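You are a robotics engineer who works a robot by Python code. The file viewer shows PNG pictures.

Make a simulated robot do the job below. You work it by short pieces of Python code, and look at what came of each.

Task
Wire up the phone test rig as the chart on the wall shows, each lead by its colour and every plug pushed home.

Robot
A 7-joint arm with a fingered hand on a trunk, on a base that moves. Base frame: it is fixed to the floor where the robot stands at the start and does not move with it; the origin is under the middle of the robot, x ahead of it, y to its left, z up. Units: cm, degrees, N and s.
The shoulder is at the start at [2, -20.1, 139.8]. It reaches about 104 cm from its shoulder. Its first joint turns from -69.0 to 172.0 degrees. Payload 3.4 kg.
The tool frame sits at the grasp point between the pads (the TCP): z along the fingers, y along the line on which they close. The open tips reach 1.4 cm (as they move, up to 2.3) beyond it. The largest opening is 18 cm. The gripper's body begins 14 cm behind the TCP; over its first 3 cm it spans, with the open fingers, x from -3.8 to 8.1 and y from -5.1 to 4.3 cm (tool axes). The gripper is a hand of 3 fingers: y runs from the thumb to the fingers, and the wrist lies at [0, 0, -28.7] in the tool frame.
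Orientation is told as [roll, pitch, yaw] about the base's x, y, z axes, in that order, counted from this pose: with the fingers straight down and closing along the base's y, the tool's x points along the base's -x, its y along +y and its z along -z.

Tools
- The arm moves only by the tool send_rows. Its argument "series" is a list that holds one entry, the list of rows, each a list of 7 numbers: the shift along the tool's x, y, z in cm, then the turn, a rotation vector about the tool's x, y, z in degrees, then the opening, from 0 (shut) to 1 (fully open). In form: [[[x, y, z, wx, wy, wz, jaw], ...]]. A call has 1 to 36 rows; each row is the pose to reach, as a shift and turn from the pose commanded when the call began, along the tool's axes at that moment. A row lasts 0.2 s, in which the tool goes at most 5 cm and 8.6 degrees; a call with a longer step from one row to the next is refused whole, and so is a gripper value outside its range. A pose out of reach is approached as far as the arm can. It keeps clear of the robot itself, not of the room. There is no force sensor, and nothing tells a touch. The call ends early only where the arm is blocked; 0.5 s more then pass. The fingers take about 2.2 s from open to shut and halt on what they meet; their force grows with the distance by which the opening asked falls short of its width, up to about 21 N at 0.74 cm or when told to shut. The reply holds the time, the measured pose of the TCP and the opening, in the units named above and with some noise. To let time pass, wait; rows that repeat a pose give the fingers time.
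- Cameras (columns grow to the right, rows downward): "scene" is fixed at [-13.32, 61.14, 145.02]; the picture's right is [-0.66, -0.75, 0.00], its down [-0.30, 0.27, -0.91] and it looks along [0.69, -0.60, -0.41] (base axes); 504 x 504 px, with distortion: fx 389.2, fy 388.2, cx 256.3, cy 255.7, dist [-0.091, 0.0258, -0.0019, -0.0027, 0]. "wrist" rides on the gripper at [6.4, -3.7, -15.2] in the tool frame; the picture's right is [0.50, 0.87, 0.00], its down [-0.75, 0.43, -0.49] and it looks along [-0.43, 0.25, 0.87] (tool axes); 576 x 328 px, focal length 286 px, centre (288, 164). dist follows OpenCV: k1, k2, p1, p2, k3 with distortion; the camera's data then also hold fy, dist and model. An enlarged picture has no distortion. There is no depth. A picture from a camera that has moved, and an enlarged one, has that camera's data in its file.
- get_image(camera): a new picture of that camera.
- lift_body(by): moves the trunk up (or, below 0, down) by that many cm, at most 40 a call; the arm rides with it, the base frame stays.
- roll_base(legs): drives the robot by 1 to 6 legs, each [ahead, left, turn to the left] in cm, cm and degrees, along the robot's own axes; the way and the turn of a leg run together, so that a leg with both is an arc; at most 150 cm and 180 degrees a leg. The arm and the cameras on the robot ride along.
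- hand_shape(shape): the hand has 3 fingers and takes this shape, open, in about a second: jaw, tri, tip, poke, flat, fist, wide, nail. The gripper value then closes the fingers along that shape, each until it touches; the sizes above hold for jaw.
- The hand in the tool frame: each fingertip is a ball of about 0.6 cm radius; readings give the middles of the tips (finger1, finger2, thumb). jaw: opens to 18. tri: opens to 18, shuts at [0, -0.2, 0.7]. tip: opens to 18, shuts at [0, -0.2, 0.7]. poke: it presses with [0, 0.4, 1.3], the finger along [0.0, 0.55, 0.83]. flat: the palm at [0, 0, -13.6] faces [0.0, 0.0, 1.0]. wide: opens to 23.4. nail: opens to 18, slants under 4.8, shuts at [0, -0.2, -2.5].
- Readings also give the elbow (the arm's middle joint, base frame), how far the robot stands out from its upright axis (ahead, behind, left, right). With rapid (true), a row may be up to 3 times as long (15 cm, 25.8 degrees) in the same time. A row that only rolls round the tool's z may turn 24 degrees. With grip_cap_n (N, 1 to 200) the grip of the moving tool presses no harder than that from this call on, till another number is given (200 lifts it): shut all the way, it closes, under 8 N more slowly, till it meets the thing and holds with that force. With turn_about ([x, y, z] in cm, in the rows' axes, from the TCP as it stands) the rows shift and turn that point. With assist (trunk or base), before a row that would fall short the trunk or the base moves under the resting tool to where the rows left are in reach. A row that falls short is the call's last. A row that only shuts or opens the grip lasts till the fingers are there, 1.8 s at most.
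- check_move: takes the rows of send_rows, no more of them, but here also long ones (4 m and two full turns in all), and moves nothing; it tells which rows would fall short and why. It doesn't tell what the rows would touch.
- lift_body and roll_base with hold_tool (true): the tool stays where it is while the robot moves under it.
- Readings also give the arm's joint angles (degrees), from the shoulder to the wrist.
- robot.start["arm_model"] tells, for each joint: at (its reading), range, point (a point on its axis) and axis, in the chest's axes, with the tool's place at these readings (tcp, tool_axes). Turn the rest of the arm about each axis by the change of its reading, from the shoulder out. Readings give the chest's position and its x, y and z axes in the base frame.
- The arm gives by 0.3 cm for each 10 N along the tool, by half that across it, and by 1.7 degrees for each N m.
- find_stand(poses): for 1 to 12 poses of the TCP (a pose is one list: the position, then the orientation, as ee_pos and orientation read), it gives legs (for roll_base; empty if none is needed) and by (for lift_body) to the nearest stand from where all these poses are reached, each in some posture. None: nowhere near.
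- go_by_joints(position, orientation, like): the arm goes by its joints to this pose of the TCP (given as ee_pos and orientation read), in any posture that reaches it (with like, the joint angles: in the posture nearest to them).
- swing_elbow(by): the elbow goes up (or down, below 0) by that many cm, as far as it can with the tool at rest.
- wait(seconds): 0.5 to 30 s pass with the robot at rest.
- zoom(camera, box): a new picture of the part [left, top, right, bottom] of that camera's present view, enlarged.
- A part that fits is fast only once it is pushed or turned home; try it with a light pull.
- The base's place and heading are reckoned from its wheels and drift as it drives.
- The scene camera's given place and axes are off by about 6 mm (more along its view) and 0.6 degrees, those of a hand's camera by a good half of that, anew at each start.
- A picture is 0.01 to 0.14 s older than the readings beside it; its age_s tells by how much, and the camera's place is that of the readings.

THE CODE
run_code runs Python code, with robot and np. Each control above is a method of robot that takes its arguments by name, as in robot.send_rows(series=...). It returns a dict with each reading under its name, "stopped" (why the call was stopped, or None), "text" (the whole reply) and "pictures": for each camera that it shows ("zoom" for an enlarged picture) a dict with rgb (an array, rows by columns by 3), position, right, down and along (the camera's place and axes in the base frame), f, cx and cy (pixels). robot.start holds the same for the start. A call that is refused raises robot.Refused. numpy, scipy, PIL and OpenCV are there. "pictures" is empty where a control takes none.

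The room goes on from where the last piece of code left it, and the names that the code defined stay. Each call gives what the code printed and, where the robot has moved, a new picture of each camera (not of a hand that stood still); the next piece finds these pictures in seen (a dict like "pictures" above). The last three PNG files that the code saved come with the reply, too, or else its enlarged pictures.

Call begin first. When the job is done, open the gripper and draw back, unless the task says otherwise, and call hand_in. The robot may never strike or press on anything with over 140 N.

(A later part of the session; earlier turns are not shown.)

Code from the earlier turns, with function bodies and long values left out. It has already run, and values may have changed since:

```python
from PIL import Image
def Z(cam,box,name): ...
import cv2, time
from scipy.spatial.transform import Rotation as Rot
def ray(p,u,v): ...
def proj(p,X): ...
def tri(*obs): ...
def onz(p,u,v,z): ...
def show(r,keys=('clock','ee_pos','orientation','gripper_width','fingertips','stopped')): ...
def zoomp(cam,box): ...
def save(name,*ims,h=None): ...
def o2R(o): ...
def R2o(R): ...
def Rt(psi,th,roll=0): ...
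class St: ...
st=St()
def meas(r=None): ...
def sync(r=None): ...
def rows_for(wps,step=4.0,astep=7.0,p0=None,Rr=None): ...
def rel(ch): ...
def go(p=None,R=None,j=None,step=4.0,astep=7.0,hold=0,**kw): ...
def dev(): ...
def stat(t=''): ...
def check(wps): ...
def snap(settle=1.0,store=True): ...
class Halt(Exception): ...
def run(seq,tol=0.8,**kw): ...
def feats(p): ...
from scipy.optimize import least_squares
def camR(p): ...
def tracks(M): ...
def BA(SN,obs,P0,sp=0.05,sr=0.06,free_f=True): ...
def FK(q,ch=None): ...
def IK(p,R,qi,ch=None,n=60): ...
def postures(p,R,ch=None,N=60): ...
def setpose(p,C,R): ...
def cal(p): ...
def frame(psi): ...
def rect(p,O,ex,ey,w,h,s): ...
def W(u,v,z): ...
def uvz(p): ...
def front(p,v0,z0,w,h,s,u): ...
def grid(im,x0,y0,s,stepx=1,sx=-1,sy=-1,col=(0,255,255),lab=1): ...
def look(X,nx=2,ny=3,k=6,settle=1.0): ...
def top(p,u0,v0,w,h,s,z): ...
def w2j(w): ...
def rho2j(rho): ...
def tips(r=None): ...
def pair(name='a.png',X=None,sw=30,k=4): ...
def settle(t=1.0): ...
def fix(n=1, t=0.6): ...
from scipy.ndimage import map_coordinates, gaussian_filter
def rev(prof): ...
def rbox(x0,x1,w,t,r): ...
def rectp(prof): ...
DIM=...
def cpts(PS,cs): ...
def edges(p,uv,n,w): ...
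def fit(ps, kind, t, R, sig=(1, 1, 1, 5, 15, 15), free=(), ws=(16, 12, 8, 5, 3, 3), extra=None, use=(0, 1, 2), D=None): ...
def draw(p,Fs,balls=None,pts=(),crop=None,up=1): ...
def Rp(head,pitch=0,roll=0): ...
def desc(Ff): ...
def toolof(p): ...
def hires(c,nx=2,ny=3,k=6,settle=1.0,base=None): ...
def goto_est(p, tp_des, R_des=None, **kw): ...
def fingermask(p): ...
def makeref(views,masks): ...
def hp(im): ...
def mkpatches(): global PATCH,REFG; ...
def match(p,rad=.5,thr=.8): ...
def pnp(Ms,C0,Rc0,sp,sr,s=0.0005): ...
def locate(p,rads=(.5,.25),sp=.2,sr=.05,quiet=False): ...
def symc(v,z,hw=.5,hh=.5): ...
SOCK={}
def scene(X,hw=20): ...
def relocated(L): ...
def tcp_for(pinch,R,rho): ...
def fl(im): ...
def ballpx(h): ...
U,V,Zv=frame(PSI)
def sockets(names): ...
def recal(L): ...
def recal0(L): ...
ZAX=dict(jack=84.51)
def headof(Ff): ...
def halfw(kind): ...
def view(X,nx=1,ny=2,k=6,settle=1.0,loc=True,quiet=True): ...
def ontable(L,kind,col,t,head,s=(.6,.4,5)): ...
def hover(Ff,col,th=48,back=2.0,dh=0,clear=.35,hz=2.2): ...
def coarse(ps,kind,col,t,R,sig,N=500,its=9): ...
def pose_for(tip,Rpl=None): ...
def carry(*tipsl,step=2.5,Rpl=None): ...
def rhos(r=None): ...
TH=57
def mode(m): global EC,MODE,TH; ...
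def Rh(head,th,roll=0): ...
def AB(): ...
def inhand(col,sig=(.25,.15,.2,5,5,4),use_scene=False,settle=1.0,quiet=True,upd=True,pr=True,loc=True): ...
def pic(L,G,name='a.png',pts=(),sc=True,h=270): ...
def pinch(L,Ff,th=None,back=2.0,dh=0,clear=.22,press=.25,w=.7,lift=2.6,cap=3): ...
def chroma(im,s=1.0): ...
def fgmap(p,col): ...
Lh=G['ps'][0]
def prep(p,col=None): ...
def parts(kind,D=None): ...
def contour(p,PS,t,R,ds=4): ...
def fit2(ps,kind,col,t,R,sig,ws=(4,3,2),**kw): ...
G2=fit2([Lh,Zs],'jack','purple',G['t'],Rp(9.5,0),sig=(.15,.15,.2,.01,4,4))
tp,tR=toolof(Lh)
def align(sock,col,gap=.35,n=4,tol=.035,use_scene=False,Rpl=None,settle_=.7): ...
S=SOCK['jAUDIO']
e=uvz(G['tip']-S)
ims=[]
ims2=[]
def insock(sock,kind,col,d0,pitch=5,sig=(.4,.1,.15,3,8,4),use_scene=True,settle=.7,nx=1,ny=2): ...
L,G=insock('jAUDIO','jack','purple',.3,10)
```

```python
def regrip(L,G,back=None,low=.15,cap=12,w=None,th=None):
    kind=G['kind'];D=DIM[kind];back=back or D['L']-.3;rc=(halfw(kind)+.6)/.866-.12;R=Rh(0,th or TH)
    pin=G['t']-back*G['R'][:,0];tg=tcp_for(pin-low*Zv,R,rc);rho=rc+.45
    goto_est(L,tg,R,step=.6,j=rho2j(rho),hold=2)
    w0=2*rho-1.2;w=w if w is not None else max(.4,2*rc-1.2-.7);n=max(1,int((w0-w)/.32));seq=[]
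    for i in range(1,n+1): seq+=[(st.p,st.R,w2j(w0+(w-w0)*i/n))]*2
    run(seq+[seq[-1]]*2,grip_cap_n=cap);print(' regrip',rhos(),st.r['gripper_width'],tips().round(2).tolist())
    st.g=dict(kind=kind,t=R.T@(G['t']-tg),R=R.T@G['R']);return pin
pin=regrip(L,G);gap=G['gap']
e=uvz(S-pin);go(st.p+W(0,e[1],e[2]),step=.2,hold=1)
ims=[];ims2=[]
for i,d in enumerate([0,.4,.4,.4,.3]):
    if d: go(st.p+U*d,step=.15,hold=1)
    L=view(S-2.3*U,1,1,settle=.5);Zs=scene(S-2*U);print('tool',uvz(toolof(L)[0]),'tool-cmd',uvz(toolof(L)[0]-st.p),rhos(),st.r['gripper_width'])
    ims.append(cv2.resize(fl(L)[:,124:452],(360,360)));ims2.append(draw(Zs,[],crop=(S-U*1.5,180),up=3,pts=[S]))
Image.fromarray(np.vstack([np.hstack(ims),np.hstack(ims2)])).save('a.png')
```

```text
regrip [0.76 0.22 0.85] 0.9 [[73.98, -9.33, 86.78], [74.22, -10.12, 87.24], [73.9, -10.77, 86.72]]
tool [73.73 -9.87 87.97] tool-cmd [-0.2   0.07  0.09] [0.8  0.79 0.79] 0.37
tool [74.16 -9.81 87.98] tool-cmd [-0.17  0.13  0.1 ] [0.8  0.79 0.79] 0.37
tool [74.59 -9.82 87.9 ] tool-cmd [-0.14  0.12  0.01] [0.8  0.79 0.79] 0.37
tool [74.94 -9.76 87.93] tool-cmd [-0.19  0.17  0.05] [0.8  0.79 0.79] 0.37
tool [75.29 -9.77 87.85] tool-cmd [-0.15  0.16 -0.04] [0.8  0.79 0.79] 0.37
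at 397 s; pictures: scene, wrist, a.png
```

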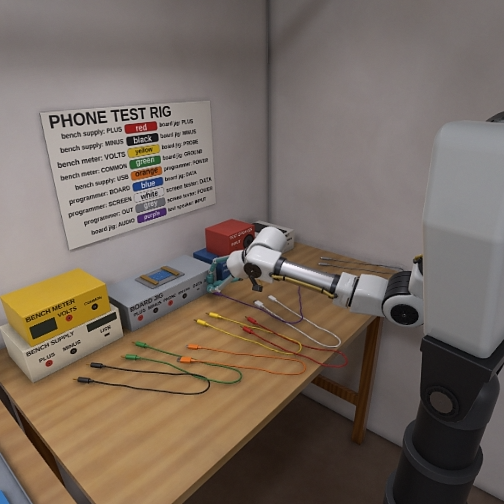

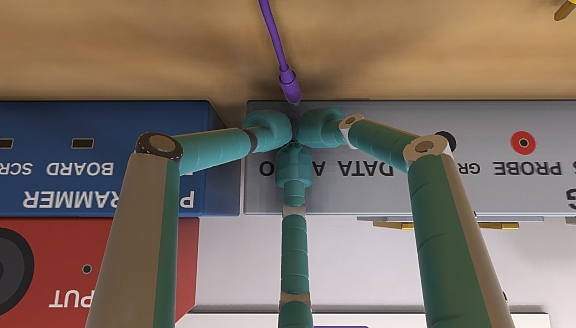

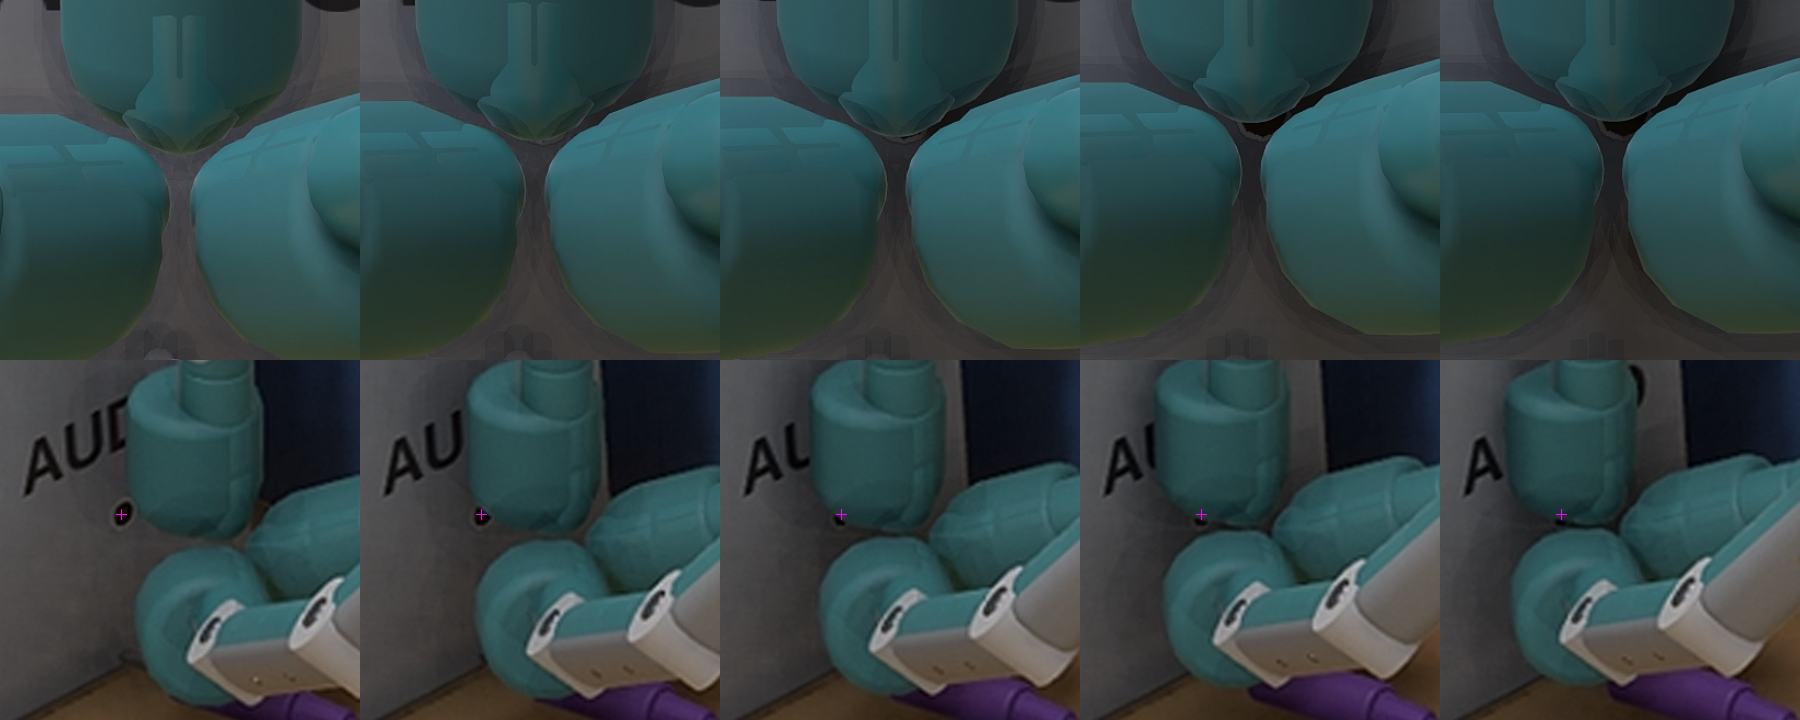

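```python
def pick(kind,col,t,head,s=(.8,.8,10),**kw):
    hk={k:kw[k] for k in('back','dh','th') if k in kw};hk.setdefault('th',TH)
    L=view(np.array(t)-1.3*U,1,2,4);G=ontable(L,kind,col,t,head,s=s);print('see',desc(G))
    L,G=hover(G,col,**hk);st.last=(L,G);pinch(L,G,**kw);return inhand(col,sig=(.12,.12,.15,4,4,3),settle=.5)
def start(sock,col,depth=.36,use_scene=False,gap=.35):
    S=SOCK[sock];carry(S-.8*U,step=1)
    L,G=align(sock,col,use_scene=use_scene,gap=gap);e=uvz(G['tip']-S);st.al=(L,G)
    go(st.p-W(0,e[1],e[2])+U*(-e[0]+depth),step=.15,hold=1)
    L,G=inhand(col,use_scene=use_scene,upd=False,sig=(.1,.1,.1,2,3,3),settle=0);return L,G
def letgo(w=2.2,back=2.2,up=.4):
    go(j=w2j(w),hold=1);go(st.p+W(-back,0,up),step=.8)
go(st.p+W(-4,0,1.5),j=rho2j(1.7),step=1.5)
L,G=pick('jack','purple',W(75.5,-9.9,84.5),5,lift=1.2);pic(L,G,'a.png')
L,G=start('jAUDIO','purple',use_scene=True);pic(L,G,'b.png')
letgo();L,G=insock('jAUDIO','jack','purple',.3,8);pic(L,G,'c.png',pts=[S],h=300)
```

```text
see sh [75.9  -9.75 84.51] head 9.0 pitch 0.2 roll -0.0 n [107] inl [0.89] sd [0.06 0.01 0.02 0.02 0.35 0.27]
hover sh [75.87 -9.76 84.51] head 9.0 pitch 0.2 roll -0.0 n [188] inl [0.7] sd [0.05 0.01 0.02 0.01 0.18 0.13]
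 down [[73.55, -8.8, 84.68], [75.26, -9.93, 86.46], [73.98, -11.44, 84.66]] [-0.22  0.07  0.34]
 shut t 406.6 [[73.72, -9.26, 84.71], [74.36, -10.12, 85.63], [73.92, -11.15, 84.57]] [1.03 0.58 1.14] 0.98 dev [-0.27 -0.02  0.11]
 up [1.06 0.49 0.99] 0.71
hand t 408.4 sh [75.89 -9.74 85.5 ] head 9.5 pitch -4.5 roll 0.1 n [86] inl [0.78] tip [77.17 -9.53 85.4 ] pinch [-2.05 -0.    0.31] [1.11 0.59 1.13]
hand t 410.4 sh [74.99 -9.76 87.23] head -1.1 pitch 0.0 roll -0.1 n [52, 0] inl [0.87, 0] tip [76.3  -9.78 87.23] pinch [-1.98  0.04  0.32] [1.11 0.38 0.99]
hand t 411.8 sh [75.64 -9.76 87.19] head -0.0 pitch -1.5 roll -0.0 n [50, 8] inl [0.78, 0.38] tip [76.95 -9.76 87.16] pinch [-1.99  0.02  0.34] [1.11 0.38 0.99]
hand t 413.0 sh [75.59 -9.81 87.18] head 0.8 pitch -1.9 roll -0.0 n [49, 8] inl [0.78, 0.88] tip [76.9  -9.79 87.14] pinch [-2.    0.01  0.35] [1.11 0.38 0.99]
hand t 415.2 sh [75.65 -9.88 87.15] head 1.1 pitch -0.4 roll -0.1 n [52, 11] inl [0.75, 0.73] tip [76.96 -9.85 87.14] pinch [-2.01  0.01  0.35] [1.11 0.38 0.99]
not within tol
err [ 0.05  0.   -0.05] 1.1
hand t 417.1 sh [76.33 -9.8  87.3 ] head 0.1 pitch -4.2 roll -0.1 n [9, 7] inl [0.56, 0.86] tip [77.64 -9.8  87.2 ] pinch [-2.01 -0.03  0.09] [1.07 0.95 0.99]
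sock sh [75.64 -9.82 86.44] head -1.1 pitch 24.9 roll 0.3 n [30, 1] inl [0.57, 1.0] sd [0.06 0.02 0.03 0.03 0.44 0.34] gap 1.613 in -0.3
at 420 s; pictures: scene, wrist, a.png, b.png, c.png
```

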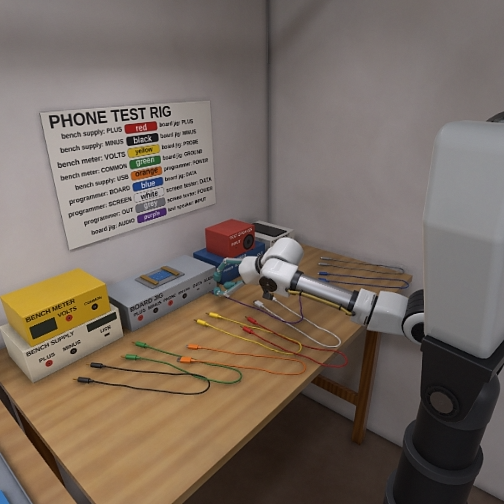

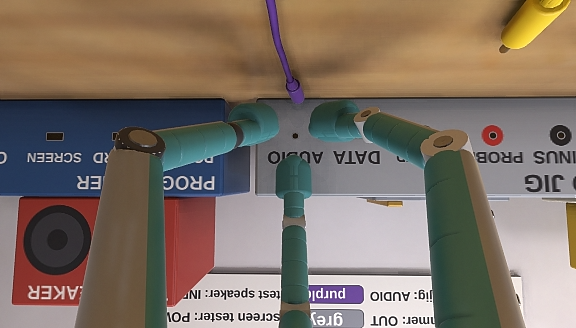

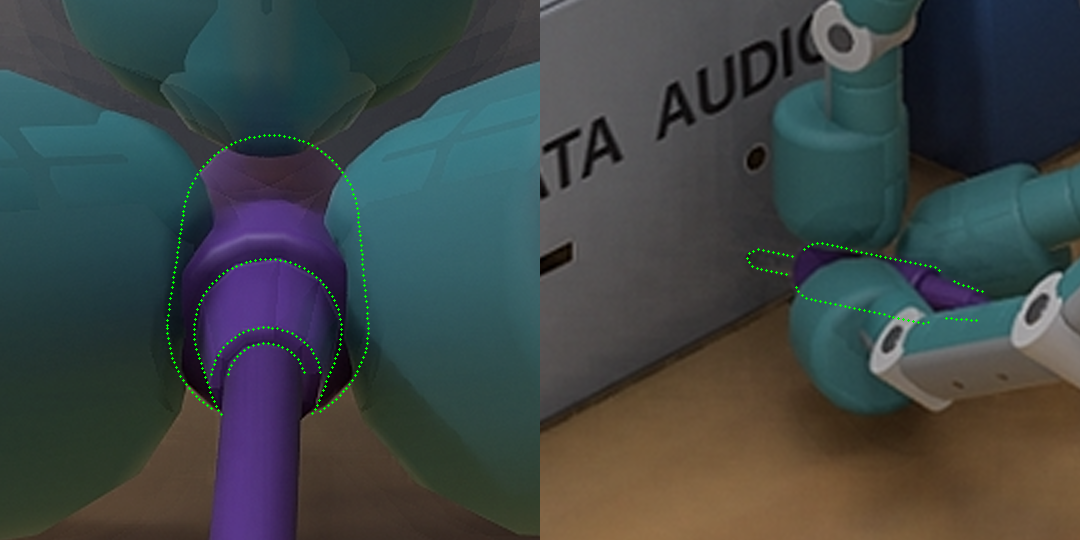

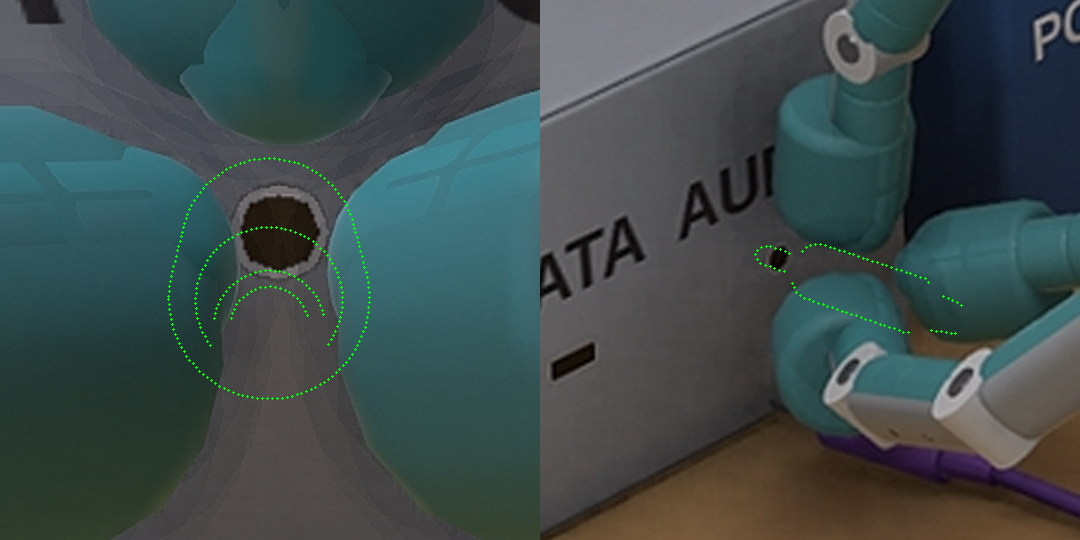

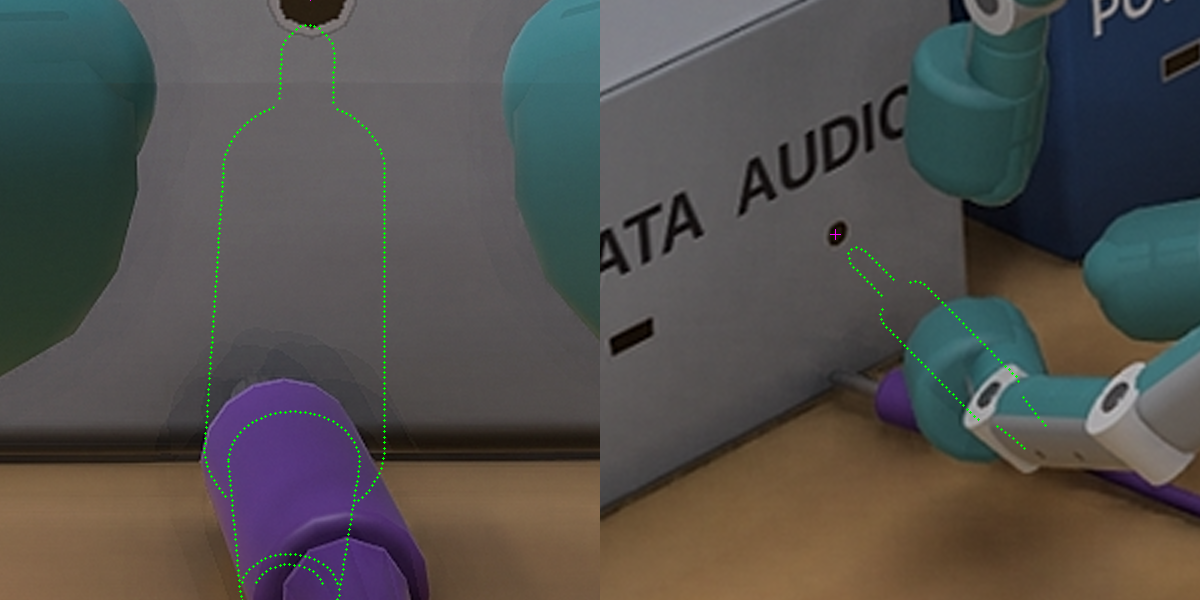

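```python
go(st.p+W(-3,0,3),step=1.5)
mode('side');go(W(70,-10,91.5),Rh(5,TH))
def pick(kind,col,t,head,s=(.8,.8,10),use_scene=False,see=True,**kw):
    hk={k:kw[k] for k in('back','dh','th') if k in kw};hk.setdefault('th',TH)
    t=np.array(t,float);t[2]=ZAX[kind];G=dict(kind=kind,t=t,R=Rp(head))
    if see: L=view(np.array(t)-1.3*U,1,2,4);G=ontable(L,kind,col,t,head,s=s);print('see',desc(G))
    L,G=hover(G,col,**hk);st.last=(L,G)
    if G['n'][0]<80 or G['inl'][0]<.55: print('poor fit');pic(L,G);raise Halt()
    pinch(L,G,**kw);st.g['t']=st.g['t']+st.g['R'][:,2]*-.05
    return inhand(col,sig=(.12,.1,.12,4,3,3),settle=.5,use_scene=use_scene)
L,G=pick('jack','purple',W(75.8,-9.8,84.5),9,lift=.8,see=False,use_scene=True);pic(L,G,'a.png')
for i in range(3):
    L,G=inhand('purple',sig=(.05,.08,.08,2,2,2),settle=2.5,use_scene=True)
pic(L,G,'b.png')
```

```text
hover sh [75.92 -9.65 84.51] head 8.7 pitch -0.1 roll -0.0 n [184] inl [0.82] sd [0.02 0.01 0.02 0.01 0.28 0.16]
 down [[73.99, -11.29, 84.77], [73.61, -8.71, 84.7], [74.93, -9.72, 86.56]] [-0.31  0.11  0.31]
 shut t 433.9 [[74.08, -10.75, 84.76], [73.87, -9.0, 84.72], [74.5, -9.84, 85.73]] [0.91 0.93 0.85] 1.0 dev [-0.26  0.14 -0.02]
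 up [1.1  0.93 0.85] 0.95
hand t 435.5 sh [75.93 -9.7  85.11] head 7.0 pitch -8.0 roll -0.4 n [49, 17] inl [0.82, 0.76] tip [77.22 -9.54 84.92] pinch [-2.01 -0.1   0.4 ] [1.1  0.93 0.85]
hand t 438.0 sh [75.93 -9.71 85.12] head 7.7 pitch -8.9 roll -0.3 n [48, 17] inl [0.81, 0.65] tip [77.21 -9.53 84.91] pinch [-2.01 -0.07  0.35] [1.1  0.93 0.85]
hand t 440.5 sh [75.92 -9.71 85.12] head 7.9 pitch -9.2 roll -0.3 n [47, 17] inl [0.81, 0.88] tip [77.2  -9.53 84.91] pinch [-2.01 -0.06  0.34] [1.1  0.93 0.85]
hand t 443.0 sh [75.92 -9.71 85.12] head 8.0 pitch -9.4 roll -0.3 n [46, 17] inl [0.83, 0.94] tip [77.2  -9.53 84.91] pinch [-2.   -0.05  0.33] [1.1  0.93 0.85]
at 443 s; pictures: scene, wrist, a.png, b.png
```

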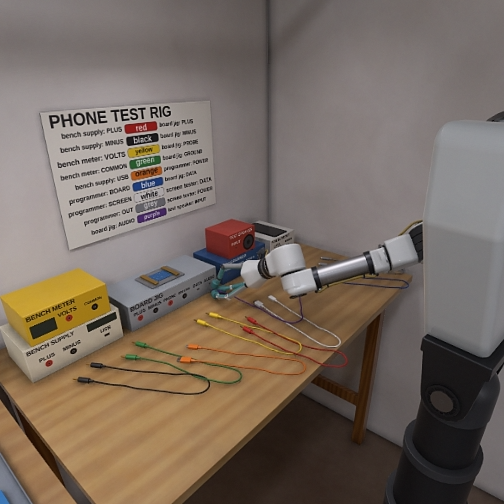

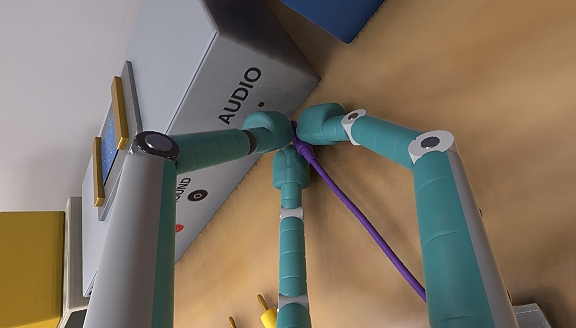

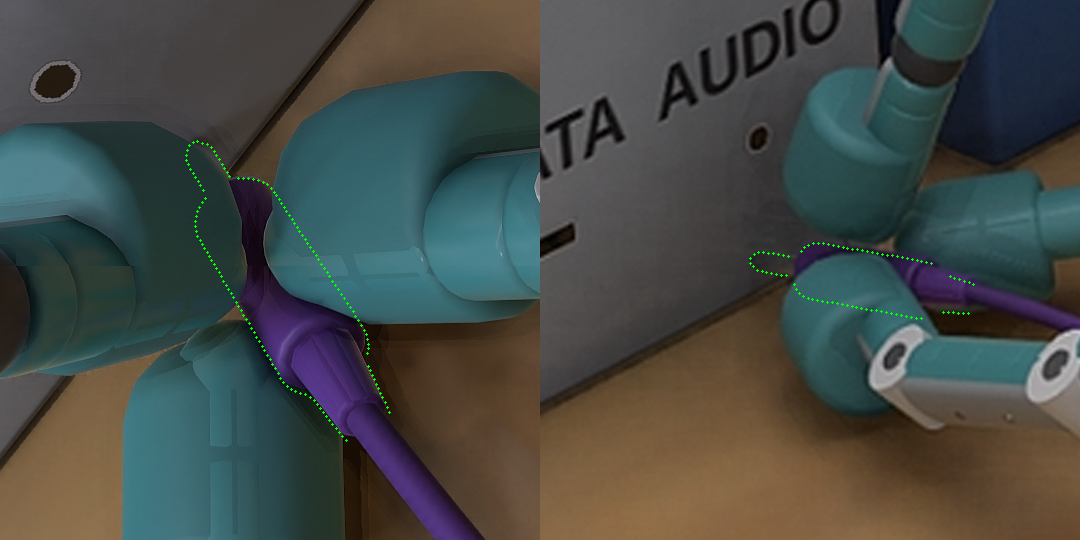

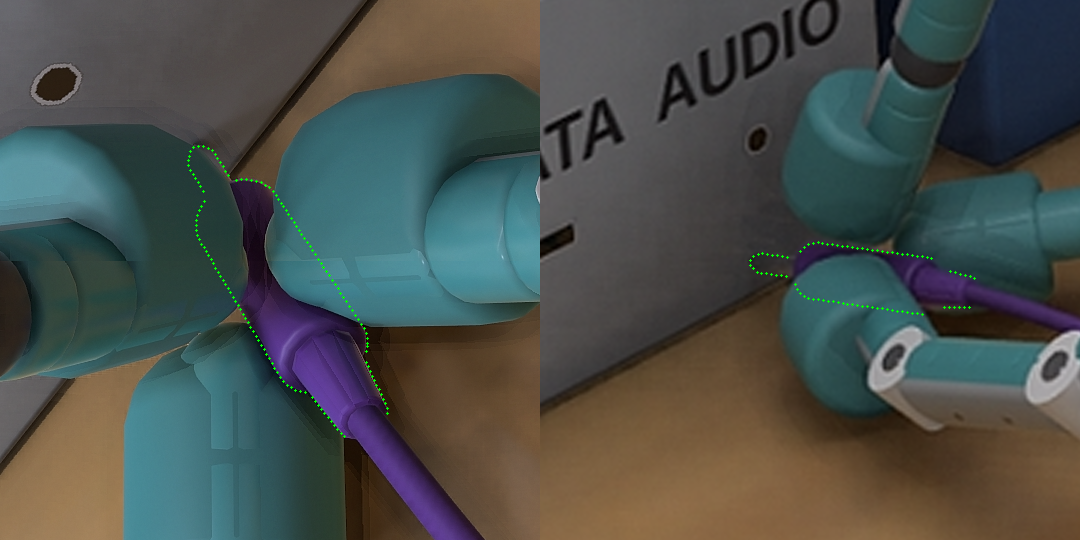

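```python
go(st.p+W(-1.5,0,.5),step=1)
L,G=start('jAUDIO','purple',use_scene=True);pic(*st.al,'a.png',pts=[S]);pic(L,G,'b.png',pts=[S])
```

```text
hand t 446.3 sh [74.99 -9.71 87.27] head 2.0 pitch -0.7 roll -0.2 n [28, 11] inl [0.75, 0.82] tip [76.3  -9.66 87.25] pinch [-2.03 -0.01  0.28] [1.1  0.93 0.85]
hand t 447.6 sh [75.6  -9.8  87.18] head -0.0 pitch 0.9 roll -0.0 n [27, 8] inl [0.74, 0.75] tip [76.91 -9.8  87.2 ] pinch [-2.03 -0.02  0.28] [1.1  0.93 0.85]
hand t 448.8 sh [75.59 -9.82 87.21] head -0.4 pitch 1.3 roll -0.0 n [24, 9] inl [0.92, 0.78] tip [76.9  -9.82 87.24] pinch [-2.02 -0.02  0.28] [1.1  0.93 0.85]
PLUG NOT SEEN
Traceback (most recent call last):
  File "code55", line 3, in <module>
    L,G=start('jAUDIO','purple',use_scene=True);pic(*st.al,'a.png',pts=[S]);pic(L,G,'b.png',pts=[S])
        ~~~~~^^^^^^^^^^^^^^^^^^^^^^^^^^^^^^^^^^
  File "code53", line 8, in start
    L,G=align(sock,col,use_scene=use_scene,gap=gap);e=uvz(G['tip']-S);st.al=(L,G)
        ~~~~~^^^^^^^^^^^^^^^^^^^^^^^^^^^^^^^^^^^^^^
  File "code49", line 7, in align
    if G['n'][0]<25: print('PLUG NOT SEEN');raise Halt()
                                            ^^^^^^^^^^^^
Halt
at 449 s; pictures: scene, wrist, 703_zoom.png, 704_zoom.png, 705_zoom.png
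```

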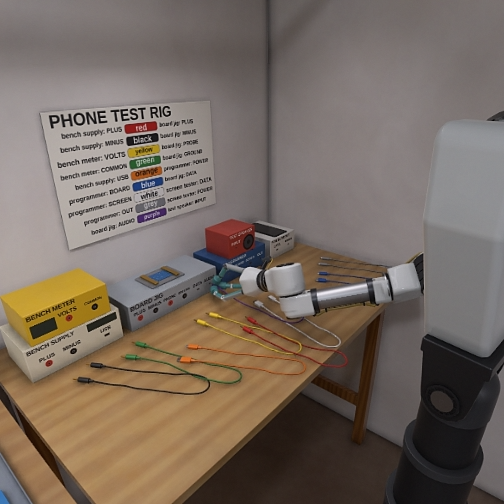

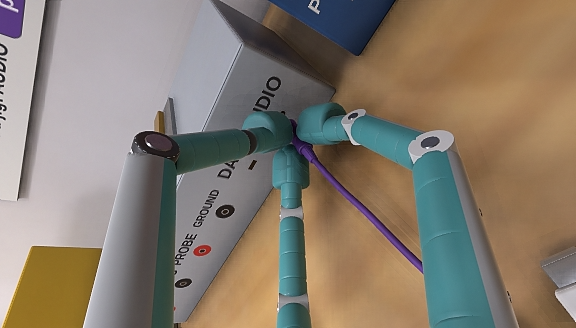

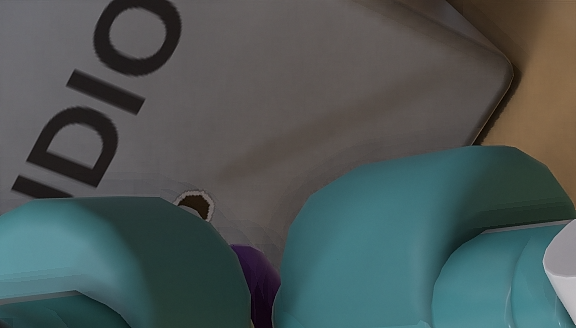

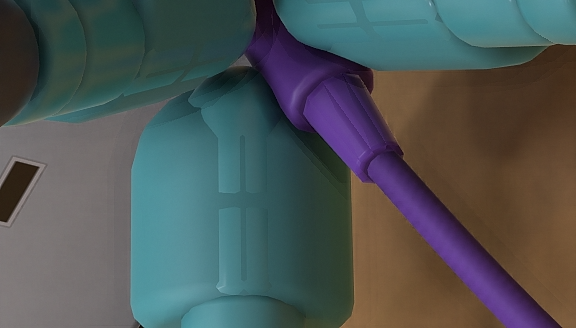

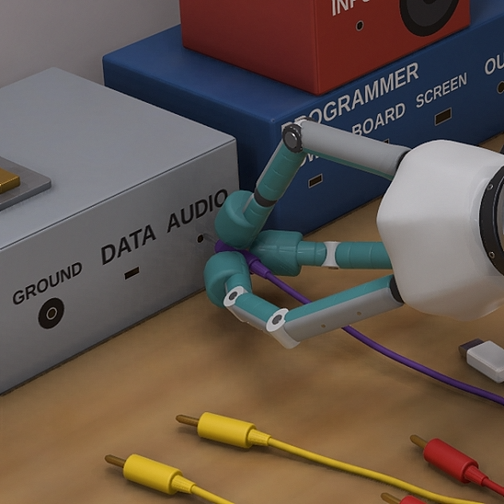

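```python
import inspect
def contour(p,PS,t,R,ds=4):
    H=[]
    for Pn in PS:
        uv=proj(p,Pn@R.T+t).astype(np.float32);ix=cv2.convexHull(uv,returnPoints=False)[:,0];H.append((ix,uv))
    out=[];vd=t-3*R[:,0]-p['position'];behind=vd@R[:,0]/np.linalg.norm(vd)>.25 and p.get('inner',True)
    fw=proj(p,t)-proj(p,t-R[:,0]);fw/=np.linalg.norm(fw)
    for k,(ix,uv) in enumerate(H):
        if k>2 and not behind: continue
        h=uv[ix];cen=h.mean(0);e=np.roll(h,-1,0)-h;ln=np.linalg.norm(e,axis=1);cs=np.r_[0,np.cumsum(ln)]
        for s in np.arange(ds/2,cs[-1],ds):
            i=np.searchsorted(cs,s)-1;a=(s-cs[i])/ln[i];q=h[i]+a*e[i];n=np.array([e[i,1],-e[i,0]])/ln[i]
            if n@(q-cen)<0:n=-n
            if k>2:
                if n@fw<.15: continue
                hid=True
            else:
                hid=any(cv2.pointPolygonTest(H[m][1][H[m][0]],(float(q[0]),float(q[1])),True)>-2.0 for m in range(3) if m!=k)
                if hid and not(k==2 and behind): continue
                if k==2 and n@fw<-.62: continue
            out.append((k,ix[i],ix[(i+1)%len(ix)],a,n[0],n[1],hid))
    return np.array(out)
def edges(p,uv,n,w,front=None):
    s=np.arange(-w-1,w+1.01,0.5);Q=uv[:,None]+s[None,:,None]*n[:,None]-.5
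    Pf=np.stack([map_coordinates(p['lab'][...,c],[Q[...,1],Q[...,0]],order=1,mode='nearest') for c in range(3)],-1)
    G=np.linalg.norm(Pf[:,4:]-Pf[:,:-4],axis=2);s=s[2:-2]
    Gw=np.sqrt(G)*np.exp(-.5*(s/(w*1.0))**2)
    pk=np.zeros_like(G,bool);pk[:,1:-1]=(G[:,1:-1]>=G[:,:-2])&(G[:,1:-1]>=G[:,2:])
    i=np.clip((Gw*pk).argmax(1),1,len(s)-2);k=np.arange(len(i));a,b,c=G[k,i-1],G[k,i],G[k,i+1]
    d=s[i]+.25*np.clip((a-c)/(a-2*b+c-1e-9),-2,2)
    H,Wd=p['occ'].shape;ins=(uv[:,0]>3)&(uv[:,0]<Wd-3)&(uv[:,1]>3)&(uv[:,1]<H-3)
    oc=map_coordinates(p['occ'],[uv[:,1],uv[:,0]],order=0,mode='nearest')>w*.6+2.5*p.get('ws',1)
    if front is not None:
        qi=uv-4*n;oc|=front&(map_coordinates(p['occ'],[qi[:,1],qi[:,0]],order=0,mode='nearest')>0)
    return d,pk[k,i]&ins&oc&(b>1.5),b
def fit(ps,kind,t,R,sig=(1,1,1,5,15,15),free=(),ws=(16,12,8,5,3,3),extra=None,use=(0,1,2,3,4),D=None):
    D=dict(D or DIM[kind]);ps=[prep(p) for p in ps];t0=np.array(t,float);Ra=R.copy();sig=np.array(sig,float)
    x=np.r_[np.zeros(6),[D.get(k,dict(s0=.36,s1=.27,sl=1.,cr=.18).get(k)) for k in free]];xi=x.copy()
    def un(x):
        d=dict(D);d.update(zip(free,x[6:]));return t0+Ra@x[:3],Ra@Rot.from_rotvec(x[3:6],degrees=True).as_matrix(),d
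    for w in ws:
        t,R,d=un(x);PS=parts(kind,d);OB=[]
        for p in ps:
            cs=contour(p,PS,t,R,p.get('ds',4));cs=cs[np.isin(cs[:,0],use)];P3=cpts(PS,cs);uv=proj(p,P3@R.T+t);n=cs[:,4:6];fr=None
            if 'base' in p:
                fr=cs[:,0]>=2
                if MODE=='side': fr=fr|((cs[:,0]==0)&(P3[:,1]>.15)&(P3[:,2]>0)&(P3[:,0]<-2.3))
            e,ok,g=edges(p,uv,n,max(2,w*p.get('ws',1)),fr);OB.append((p,cs[ok],(uv+e[:,None]*n)[ok],np.array([1,1.5,.8,.6,.6])[cs[ok,0].astype(int)]*p.get('wt',1)))
        def res(x):
            t,R,d=un(x);PS_=parts(kind,d) if free else PS;o=[]
            for p,cs,q,wt in OB:
                e=((proj(p,cpts(PS_,cs)@R.T+t)-q)*cs[:,4:6]).sum(1);c=max(.8,w/4)
                o.append(wt*np.sign(e)*c*np.sqrt(np.log1p((e/c)**2))/2.5)
            o+=[x[:6]/sig,(x[6:]-xi[6:])/.2]
            if extra: o.append(extra(t,R))
            return np.concatenate(o)
        o=least_squares(res,x,x_scale=np.r_[.05,.05,.05,1,1,1,[.05]*len(free)],max_nfev=25);x=o.x
    t,R,d=un(x);PS=parts(kind,d)
    es=[((proj(p,cpts(PS,cs)@R.T+t)-q)*cs[:,4:6]).sum(1) for p,cs,q,wt in OB]
    cov=np.linalg.pinv(o.jac.T@o.jac)
    return dict(t=t,R=R,D=d,kind=kind,n=[len(e) for e in es],inl=[round(float((np.abs(e)<1.2).mean()),2) if len(e) else 0 for e in es],sd=np.sqrt(np.diag(cov))[:6])
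def inhand(col,sig=(.25,.15,.2,5,5,4),use_scene=False,settle=1.0,quiet=True,upd=True,pr=True,loc=True):
    g=st.g;kind=g['kind'];L=view(st.p+st.R@g['t']-1.3*st.R@g['R'][:,0],1,1,6 if MODE=='rear' else 4.8,settle=settle,quiet=quiet,loc=loc);tp,tR=toolof(L)
    sig=list(sig)
    if 'R' in DIM[kind]: sig[3]=.01
    ps=[L]+([scene(tp)] if use_scene else [])
    if use_scene: ps[1]['inner']=False;ps[1]['wt']=1.6
    G=fit2(ps,kind,col,tp+tR@g['t'],tR@g['R'],sig=sig);gn=dict(kind=kind,t=tR.T@(G['t']-tp),R=tR.T@G['R'])
    if upd: st.g=gn
    G['g']=gn;G['tip']=G['t']+G['R'][:,0]*DIM[kind]['l'];G['ps']=ps
    mid=np.array(st.r['fingertips'])[AB()].mean(0);G['pin']=gn['R'].T@(mid-gn['t'])
    if pr: print('hand t',st.r['clock'],desc(G).split(' sd')[0],'tip',uvz(G['tip']),'pinch',G['pin'],rhos())
    return L,G
def pic(L,G,name='a.png',pts=(),sc=True,h=270,save_=True):
    ims=[fl(draw(L,G,pts=pts,crop=(G['t']-1.3*G['R'][:,0],h),up=2))] if MODE=='rear' else [draw(L,G,pts=pts,crop=(G['t']-1.3*G['R'][:,0],h),up=1.65)]
    if sc:
        Zs=G['ps'][1] if len(G.get('ps',[]))>1 else scene(G['t']);Zs['inner']=False;ims.append(draw(Zs,G,crop=(G['t']-G['R'][:,0],h),up=4,pts=pts))
    if save_: save(name,*ims)
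    return ims
L,G=inhand('purple',sig=(.05,.08,.08,2,2,2),settle=0,upd=False)
L,G=inhand('purple',sig=(.05,.08,.08,2,2,2),settle=0,use_scene=True);pic(L,G,'a.png',pts=[S,G['tip']])
```

```text
hand t 448.8 sh [75.6  -9.81 87.22] head -0.7 pitch 2.0 roll -0.0 n [69] inl [0.87] tip [76.91 -9.83 87.26] pinch [-2.03 -0.03  0.3 ] [1.1  0.93 0.85]
hand t 448.8 sh [75.62 -9.84 87.36] head -1.4 pitch 5.6 roll 0.0 n [79, 19] inl [0.82, 0.79] tip [76.92 -9.87 87.49] pinch [-2.03 -0.04  0.28] [1.1  0.93 0.85]
at 449 s; pictures: a.png
```

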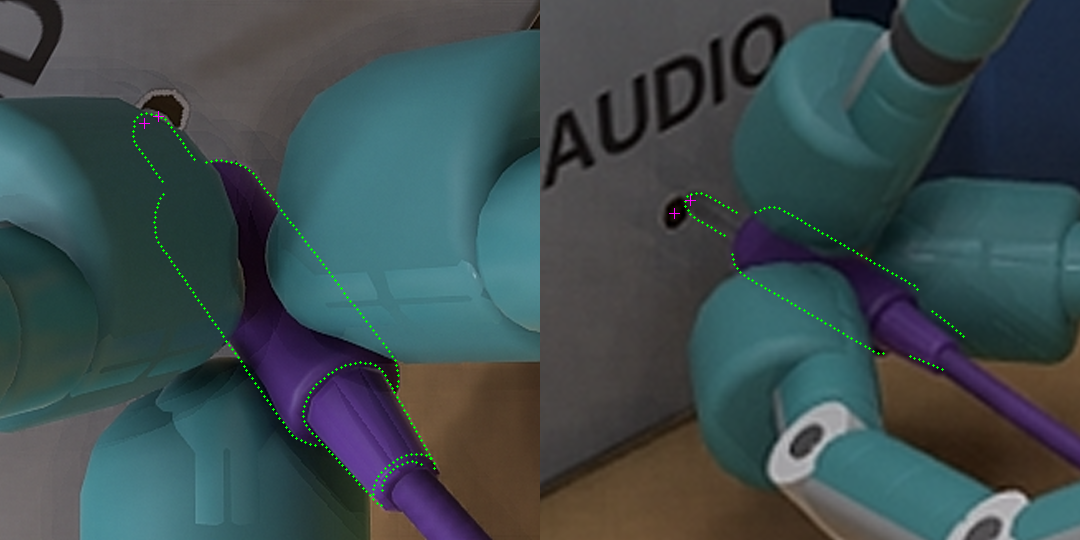

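```python
def enh(p,X,hw,up=8,lo=1,hi=99):
    c=proj(p,X);x0=int(c[0]-hw);y0=int(c[1]-hw);im=p['rgb'][y0:y0+2*hw,x0:x0+2*hw].astype(np.float32)
    a,b=np.percentile(im,lo),np.percentile(im,hi);im=np.clip((im-a)/(b-a)*255,0,255).astype(np.uint8)
    q=dict(p);q['rgb']=cv2.resize(im,None,fx=up,fy=up,interpolation=cv2.INTER_CUBIC);q['f']=p['f']*up;q['cx']=(p['cx']-x0)*up;q['cy']=(p['cy']-y0)*up
    for k in('lab','occ','fg','ch'): q.pop(k,None)
    return q
Zs=scene(S-2*U);acc=[Zs['rgb'].astype(float)]+[scene(S-2*U)['rgb'].astype(float) for i in range(3)];print(np.std(acc,0).mean())
Zs['rgb']=np.mean(acc,0).astype(np.uint8)
E=enh(Zs,S-1.8*U,55,7)
save('a.png',E['rgb'],draw(E,[],pts=[S-d*U for d in (0,.35,1.66,4.33,5.3)]))
```

```text
0.6183496232335407
at 449 s; pictures: a.png
```

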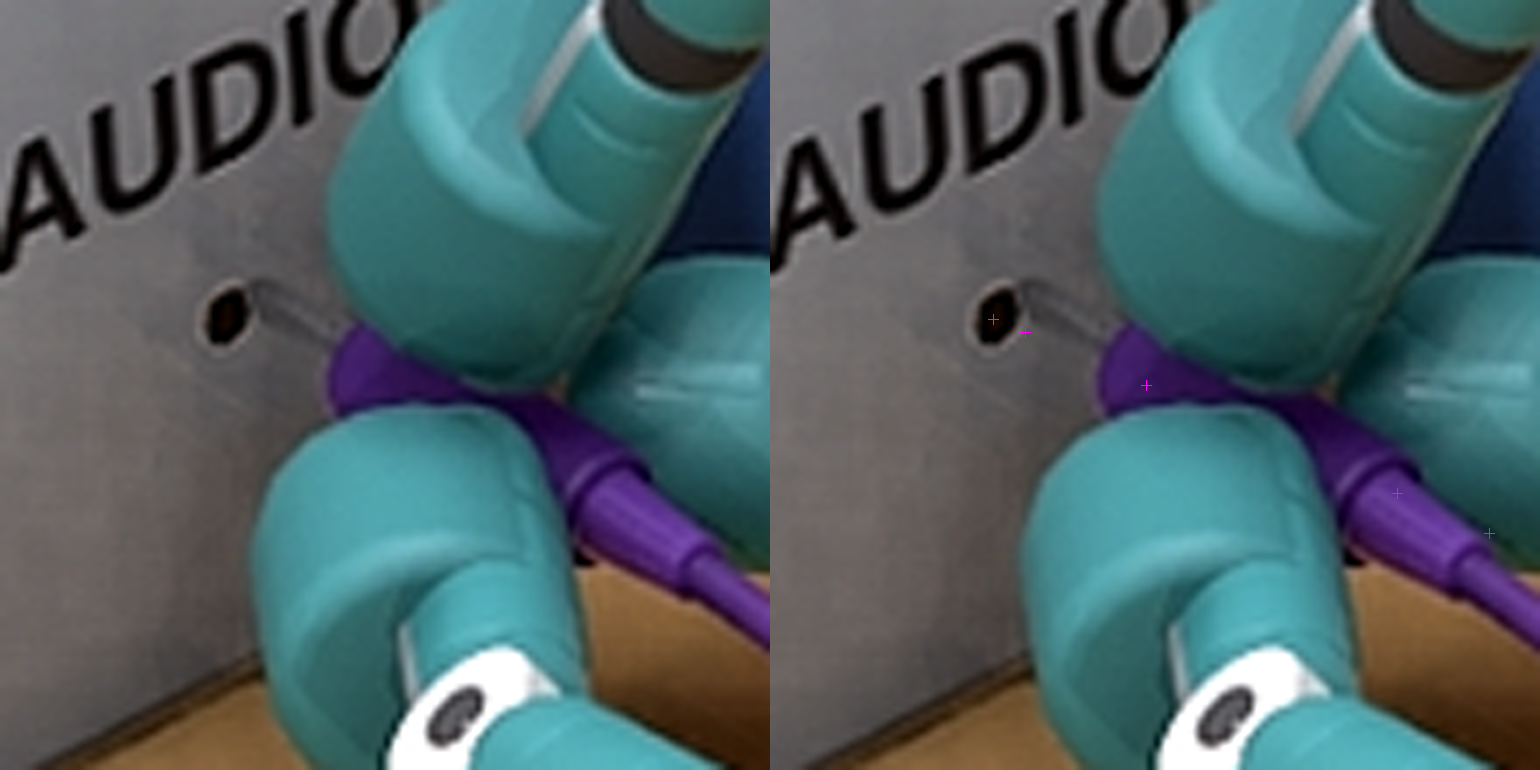

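```python
def align(sock,col,gap=.35,n=4,tol=.04,use_scene=False,Rpl=None,settle_=.7,atol=2.5):
    S=SOCK[sock];RT=Rp(0) if Rpl is None else Rpl
    for i in range(n):
        L,G=inhand(col,sig=(.06,.12,.15,3,5,4),use_scene=use_scene,settle=settle_);e=uvz(G['tip']-(S-gap*U))
        if G['n'][0]<30: print('PLUG NOT SEEN');pic(L,G);raise Halt()
        ea=np.degrees(np.linalg.norm(Rot.from_matrix(G['R']@RT.T).as_rotvec()))
        if max(abs(e[1]),abs(e[2]))<tol and abs(e[0])<.25 and ea<atol: break
        if i==n-1: print('not within tol');break
        if ea>atol: tp,tR=pose_for(S-gap*U,Rpl);goto_est(L,tp,tR,step=1,hold=1)
        else: go(st.p-W(*e),step=1,hold=1)
    print('err',e,round(ea,1));return L,G
def axisview(G,S,gap=None):
    Zs=G['ps'][1] if len(G['ps'])>1 else scene(S-2*U);E=enh(Zs,S-2.2*U,62,4.4 if 0 else 4);D=DIM[G['kind']];g=(S-G['t'])@U
    return draw(E,[],pts=[S,S-(g-D['l'])*U,S-g*U,S-(g+D['L'])*U,S-(g+D['L']+1)*U])
def pic2(L,G,S,name='a.png'):
    ims=pic(L,G,pts=[S,G['t']+G['R'][:,0]*DIM[G['kind']]['l']],save_=False);save(name,*ims,axisview(G,S))
L,G=align('jAUDIO','purple',use_scene=True);pic2(L,G,S)
```

```text
hand t 449.5 sh [75.64 -9.86 87.39] head -1.7 pitch 6.7 roll 0.1 n [80, 20] inl [0.81, 0.95] tip [76.94 -9.9  87.54] pinch [-2.04 -0.05  0.3 ] [1.1  0.93 0.85]
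hand t 451.1 sh [75.57 -9.94 87.19] head 0.2 pitch -0.1 roll 0.1 n [76, 16] inl [0.8, 0.75] tip [76.88 -9.94 87.19] pinch [-2.02 -0.02  0.26] [1.1  0.93 0.85]
hand t 452.2 sh [75.63 -9.83 87.22] head -0.1 pitch 0.8 roll 0.1 n [75, 16] inl [0.79, 1.0] tip [76.94 -9.83 87.24] pinch [-2.04 -0.04  0.29] [1.1  0.93 0.85]
hand t 453.4 sh [75.63 -9.82 87.2 ] head 0.1 pitch 0.6 roll 0.1 n [79, 16] inl [0.78, 0.94] tip [76.94 -9.82 87.21] pinch [-2.05 -0.04  0.29] [1.1  0.93 0.85]
err [0.04 0.03 0.02] 0.6
at 453 s; pictures: scene, wrist, a.png
```

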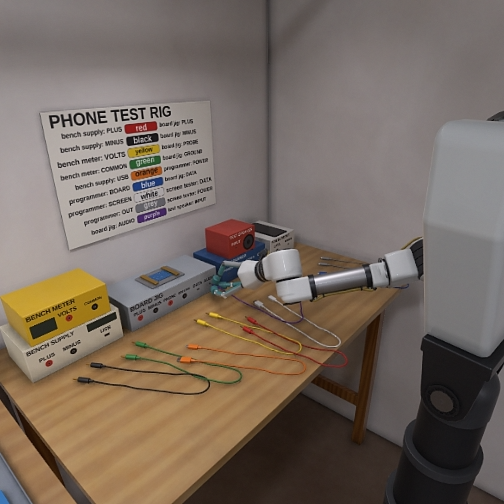

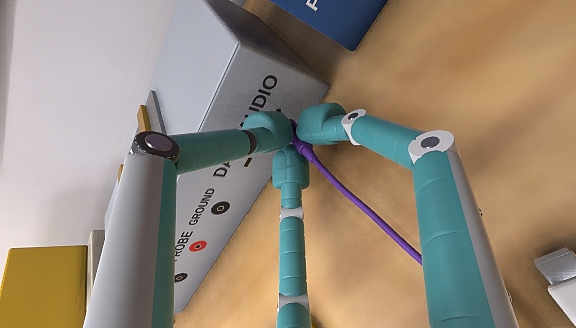

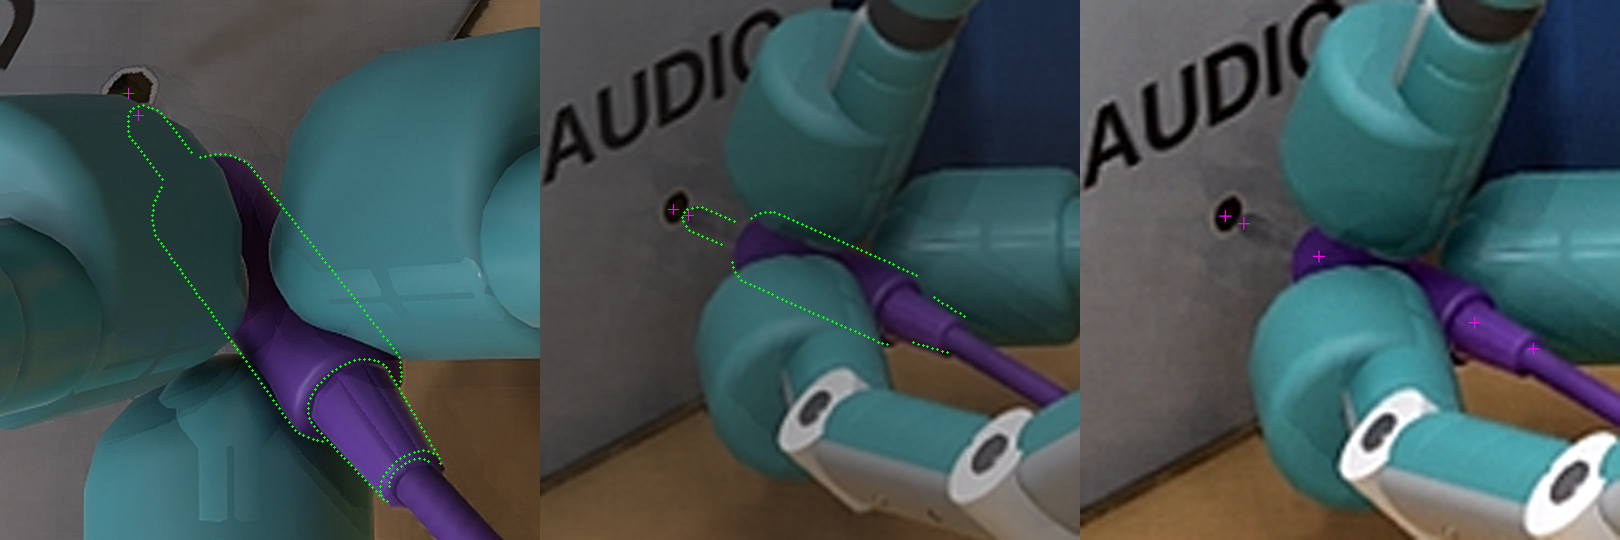

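```python
e=uvz(G['tip']-S)
go(st.p-W(0,e[1],e[2])+U*(-e[0]+.36),step=.15,hold=1)
L,G=inhand('purple',use_scene=True,upd=False,sig=(.15,.1,.15,2,4,3),settle=0);pic2(L,G,S,'a.png')
go(j=w2j(2.2),hold=1)
L,G=insock('jAUDIO','jack','purple',.3,6,ny=2);pic2(L,G,S,'b.png')
```

```text
hand t 454.8 sh [76.19 -9.81 87.11] head 0.7 pitch 1.0 roll 0.1 n [79, 11] inl [0.8, 0.91] tip [77.5  -9.8  87.13] pinch [-2.09 -0.01  0.33] [1.01 0.93 0.85]
sock sh [76.13 -9.84 86.91] head -0.3 pitch 12.5 roll 0.1 n [241, 58] inl [0.86, 0.91] sd [0.01 0.01 0.02 0.01 0.31 0.16] gap 1.118 in 0.19
at 456 s; pictures: scene, wrist, a.png, b.png
```

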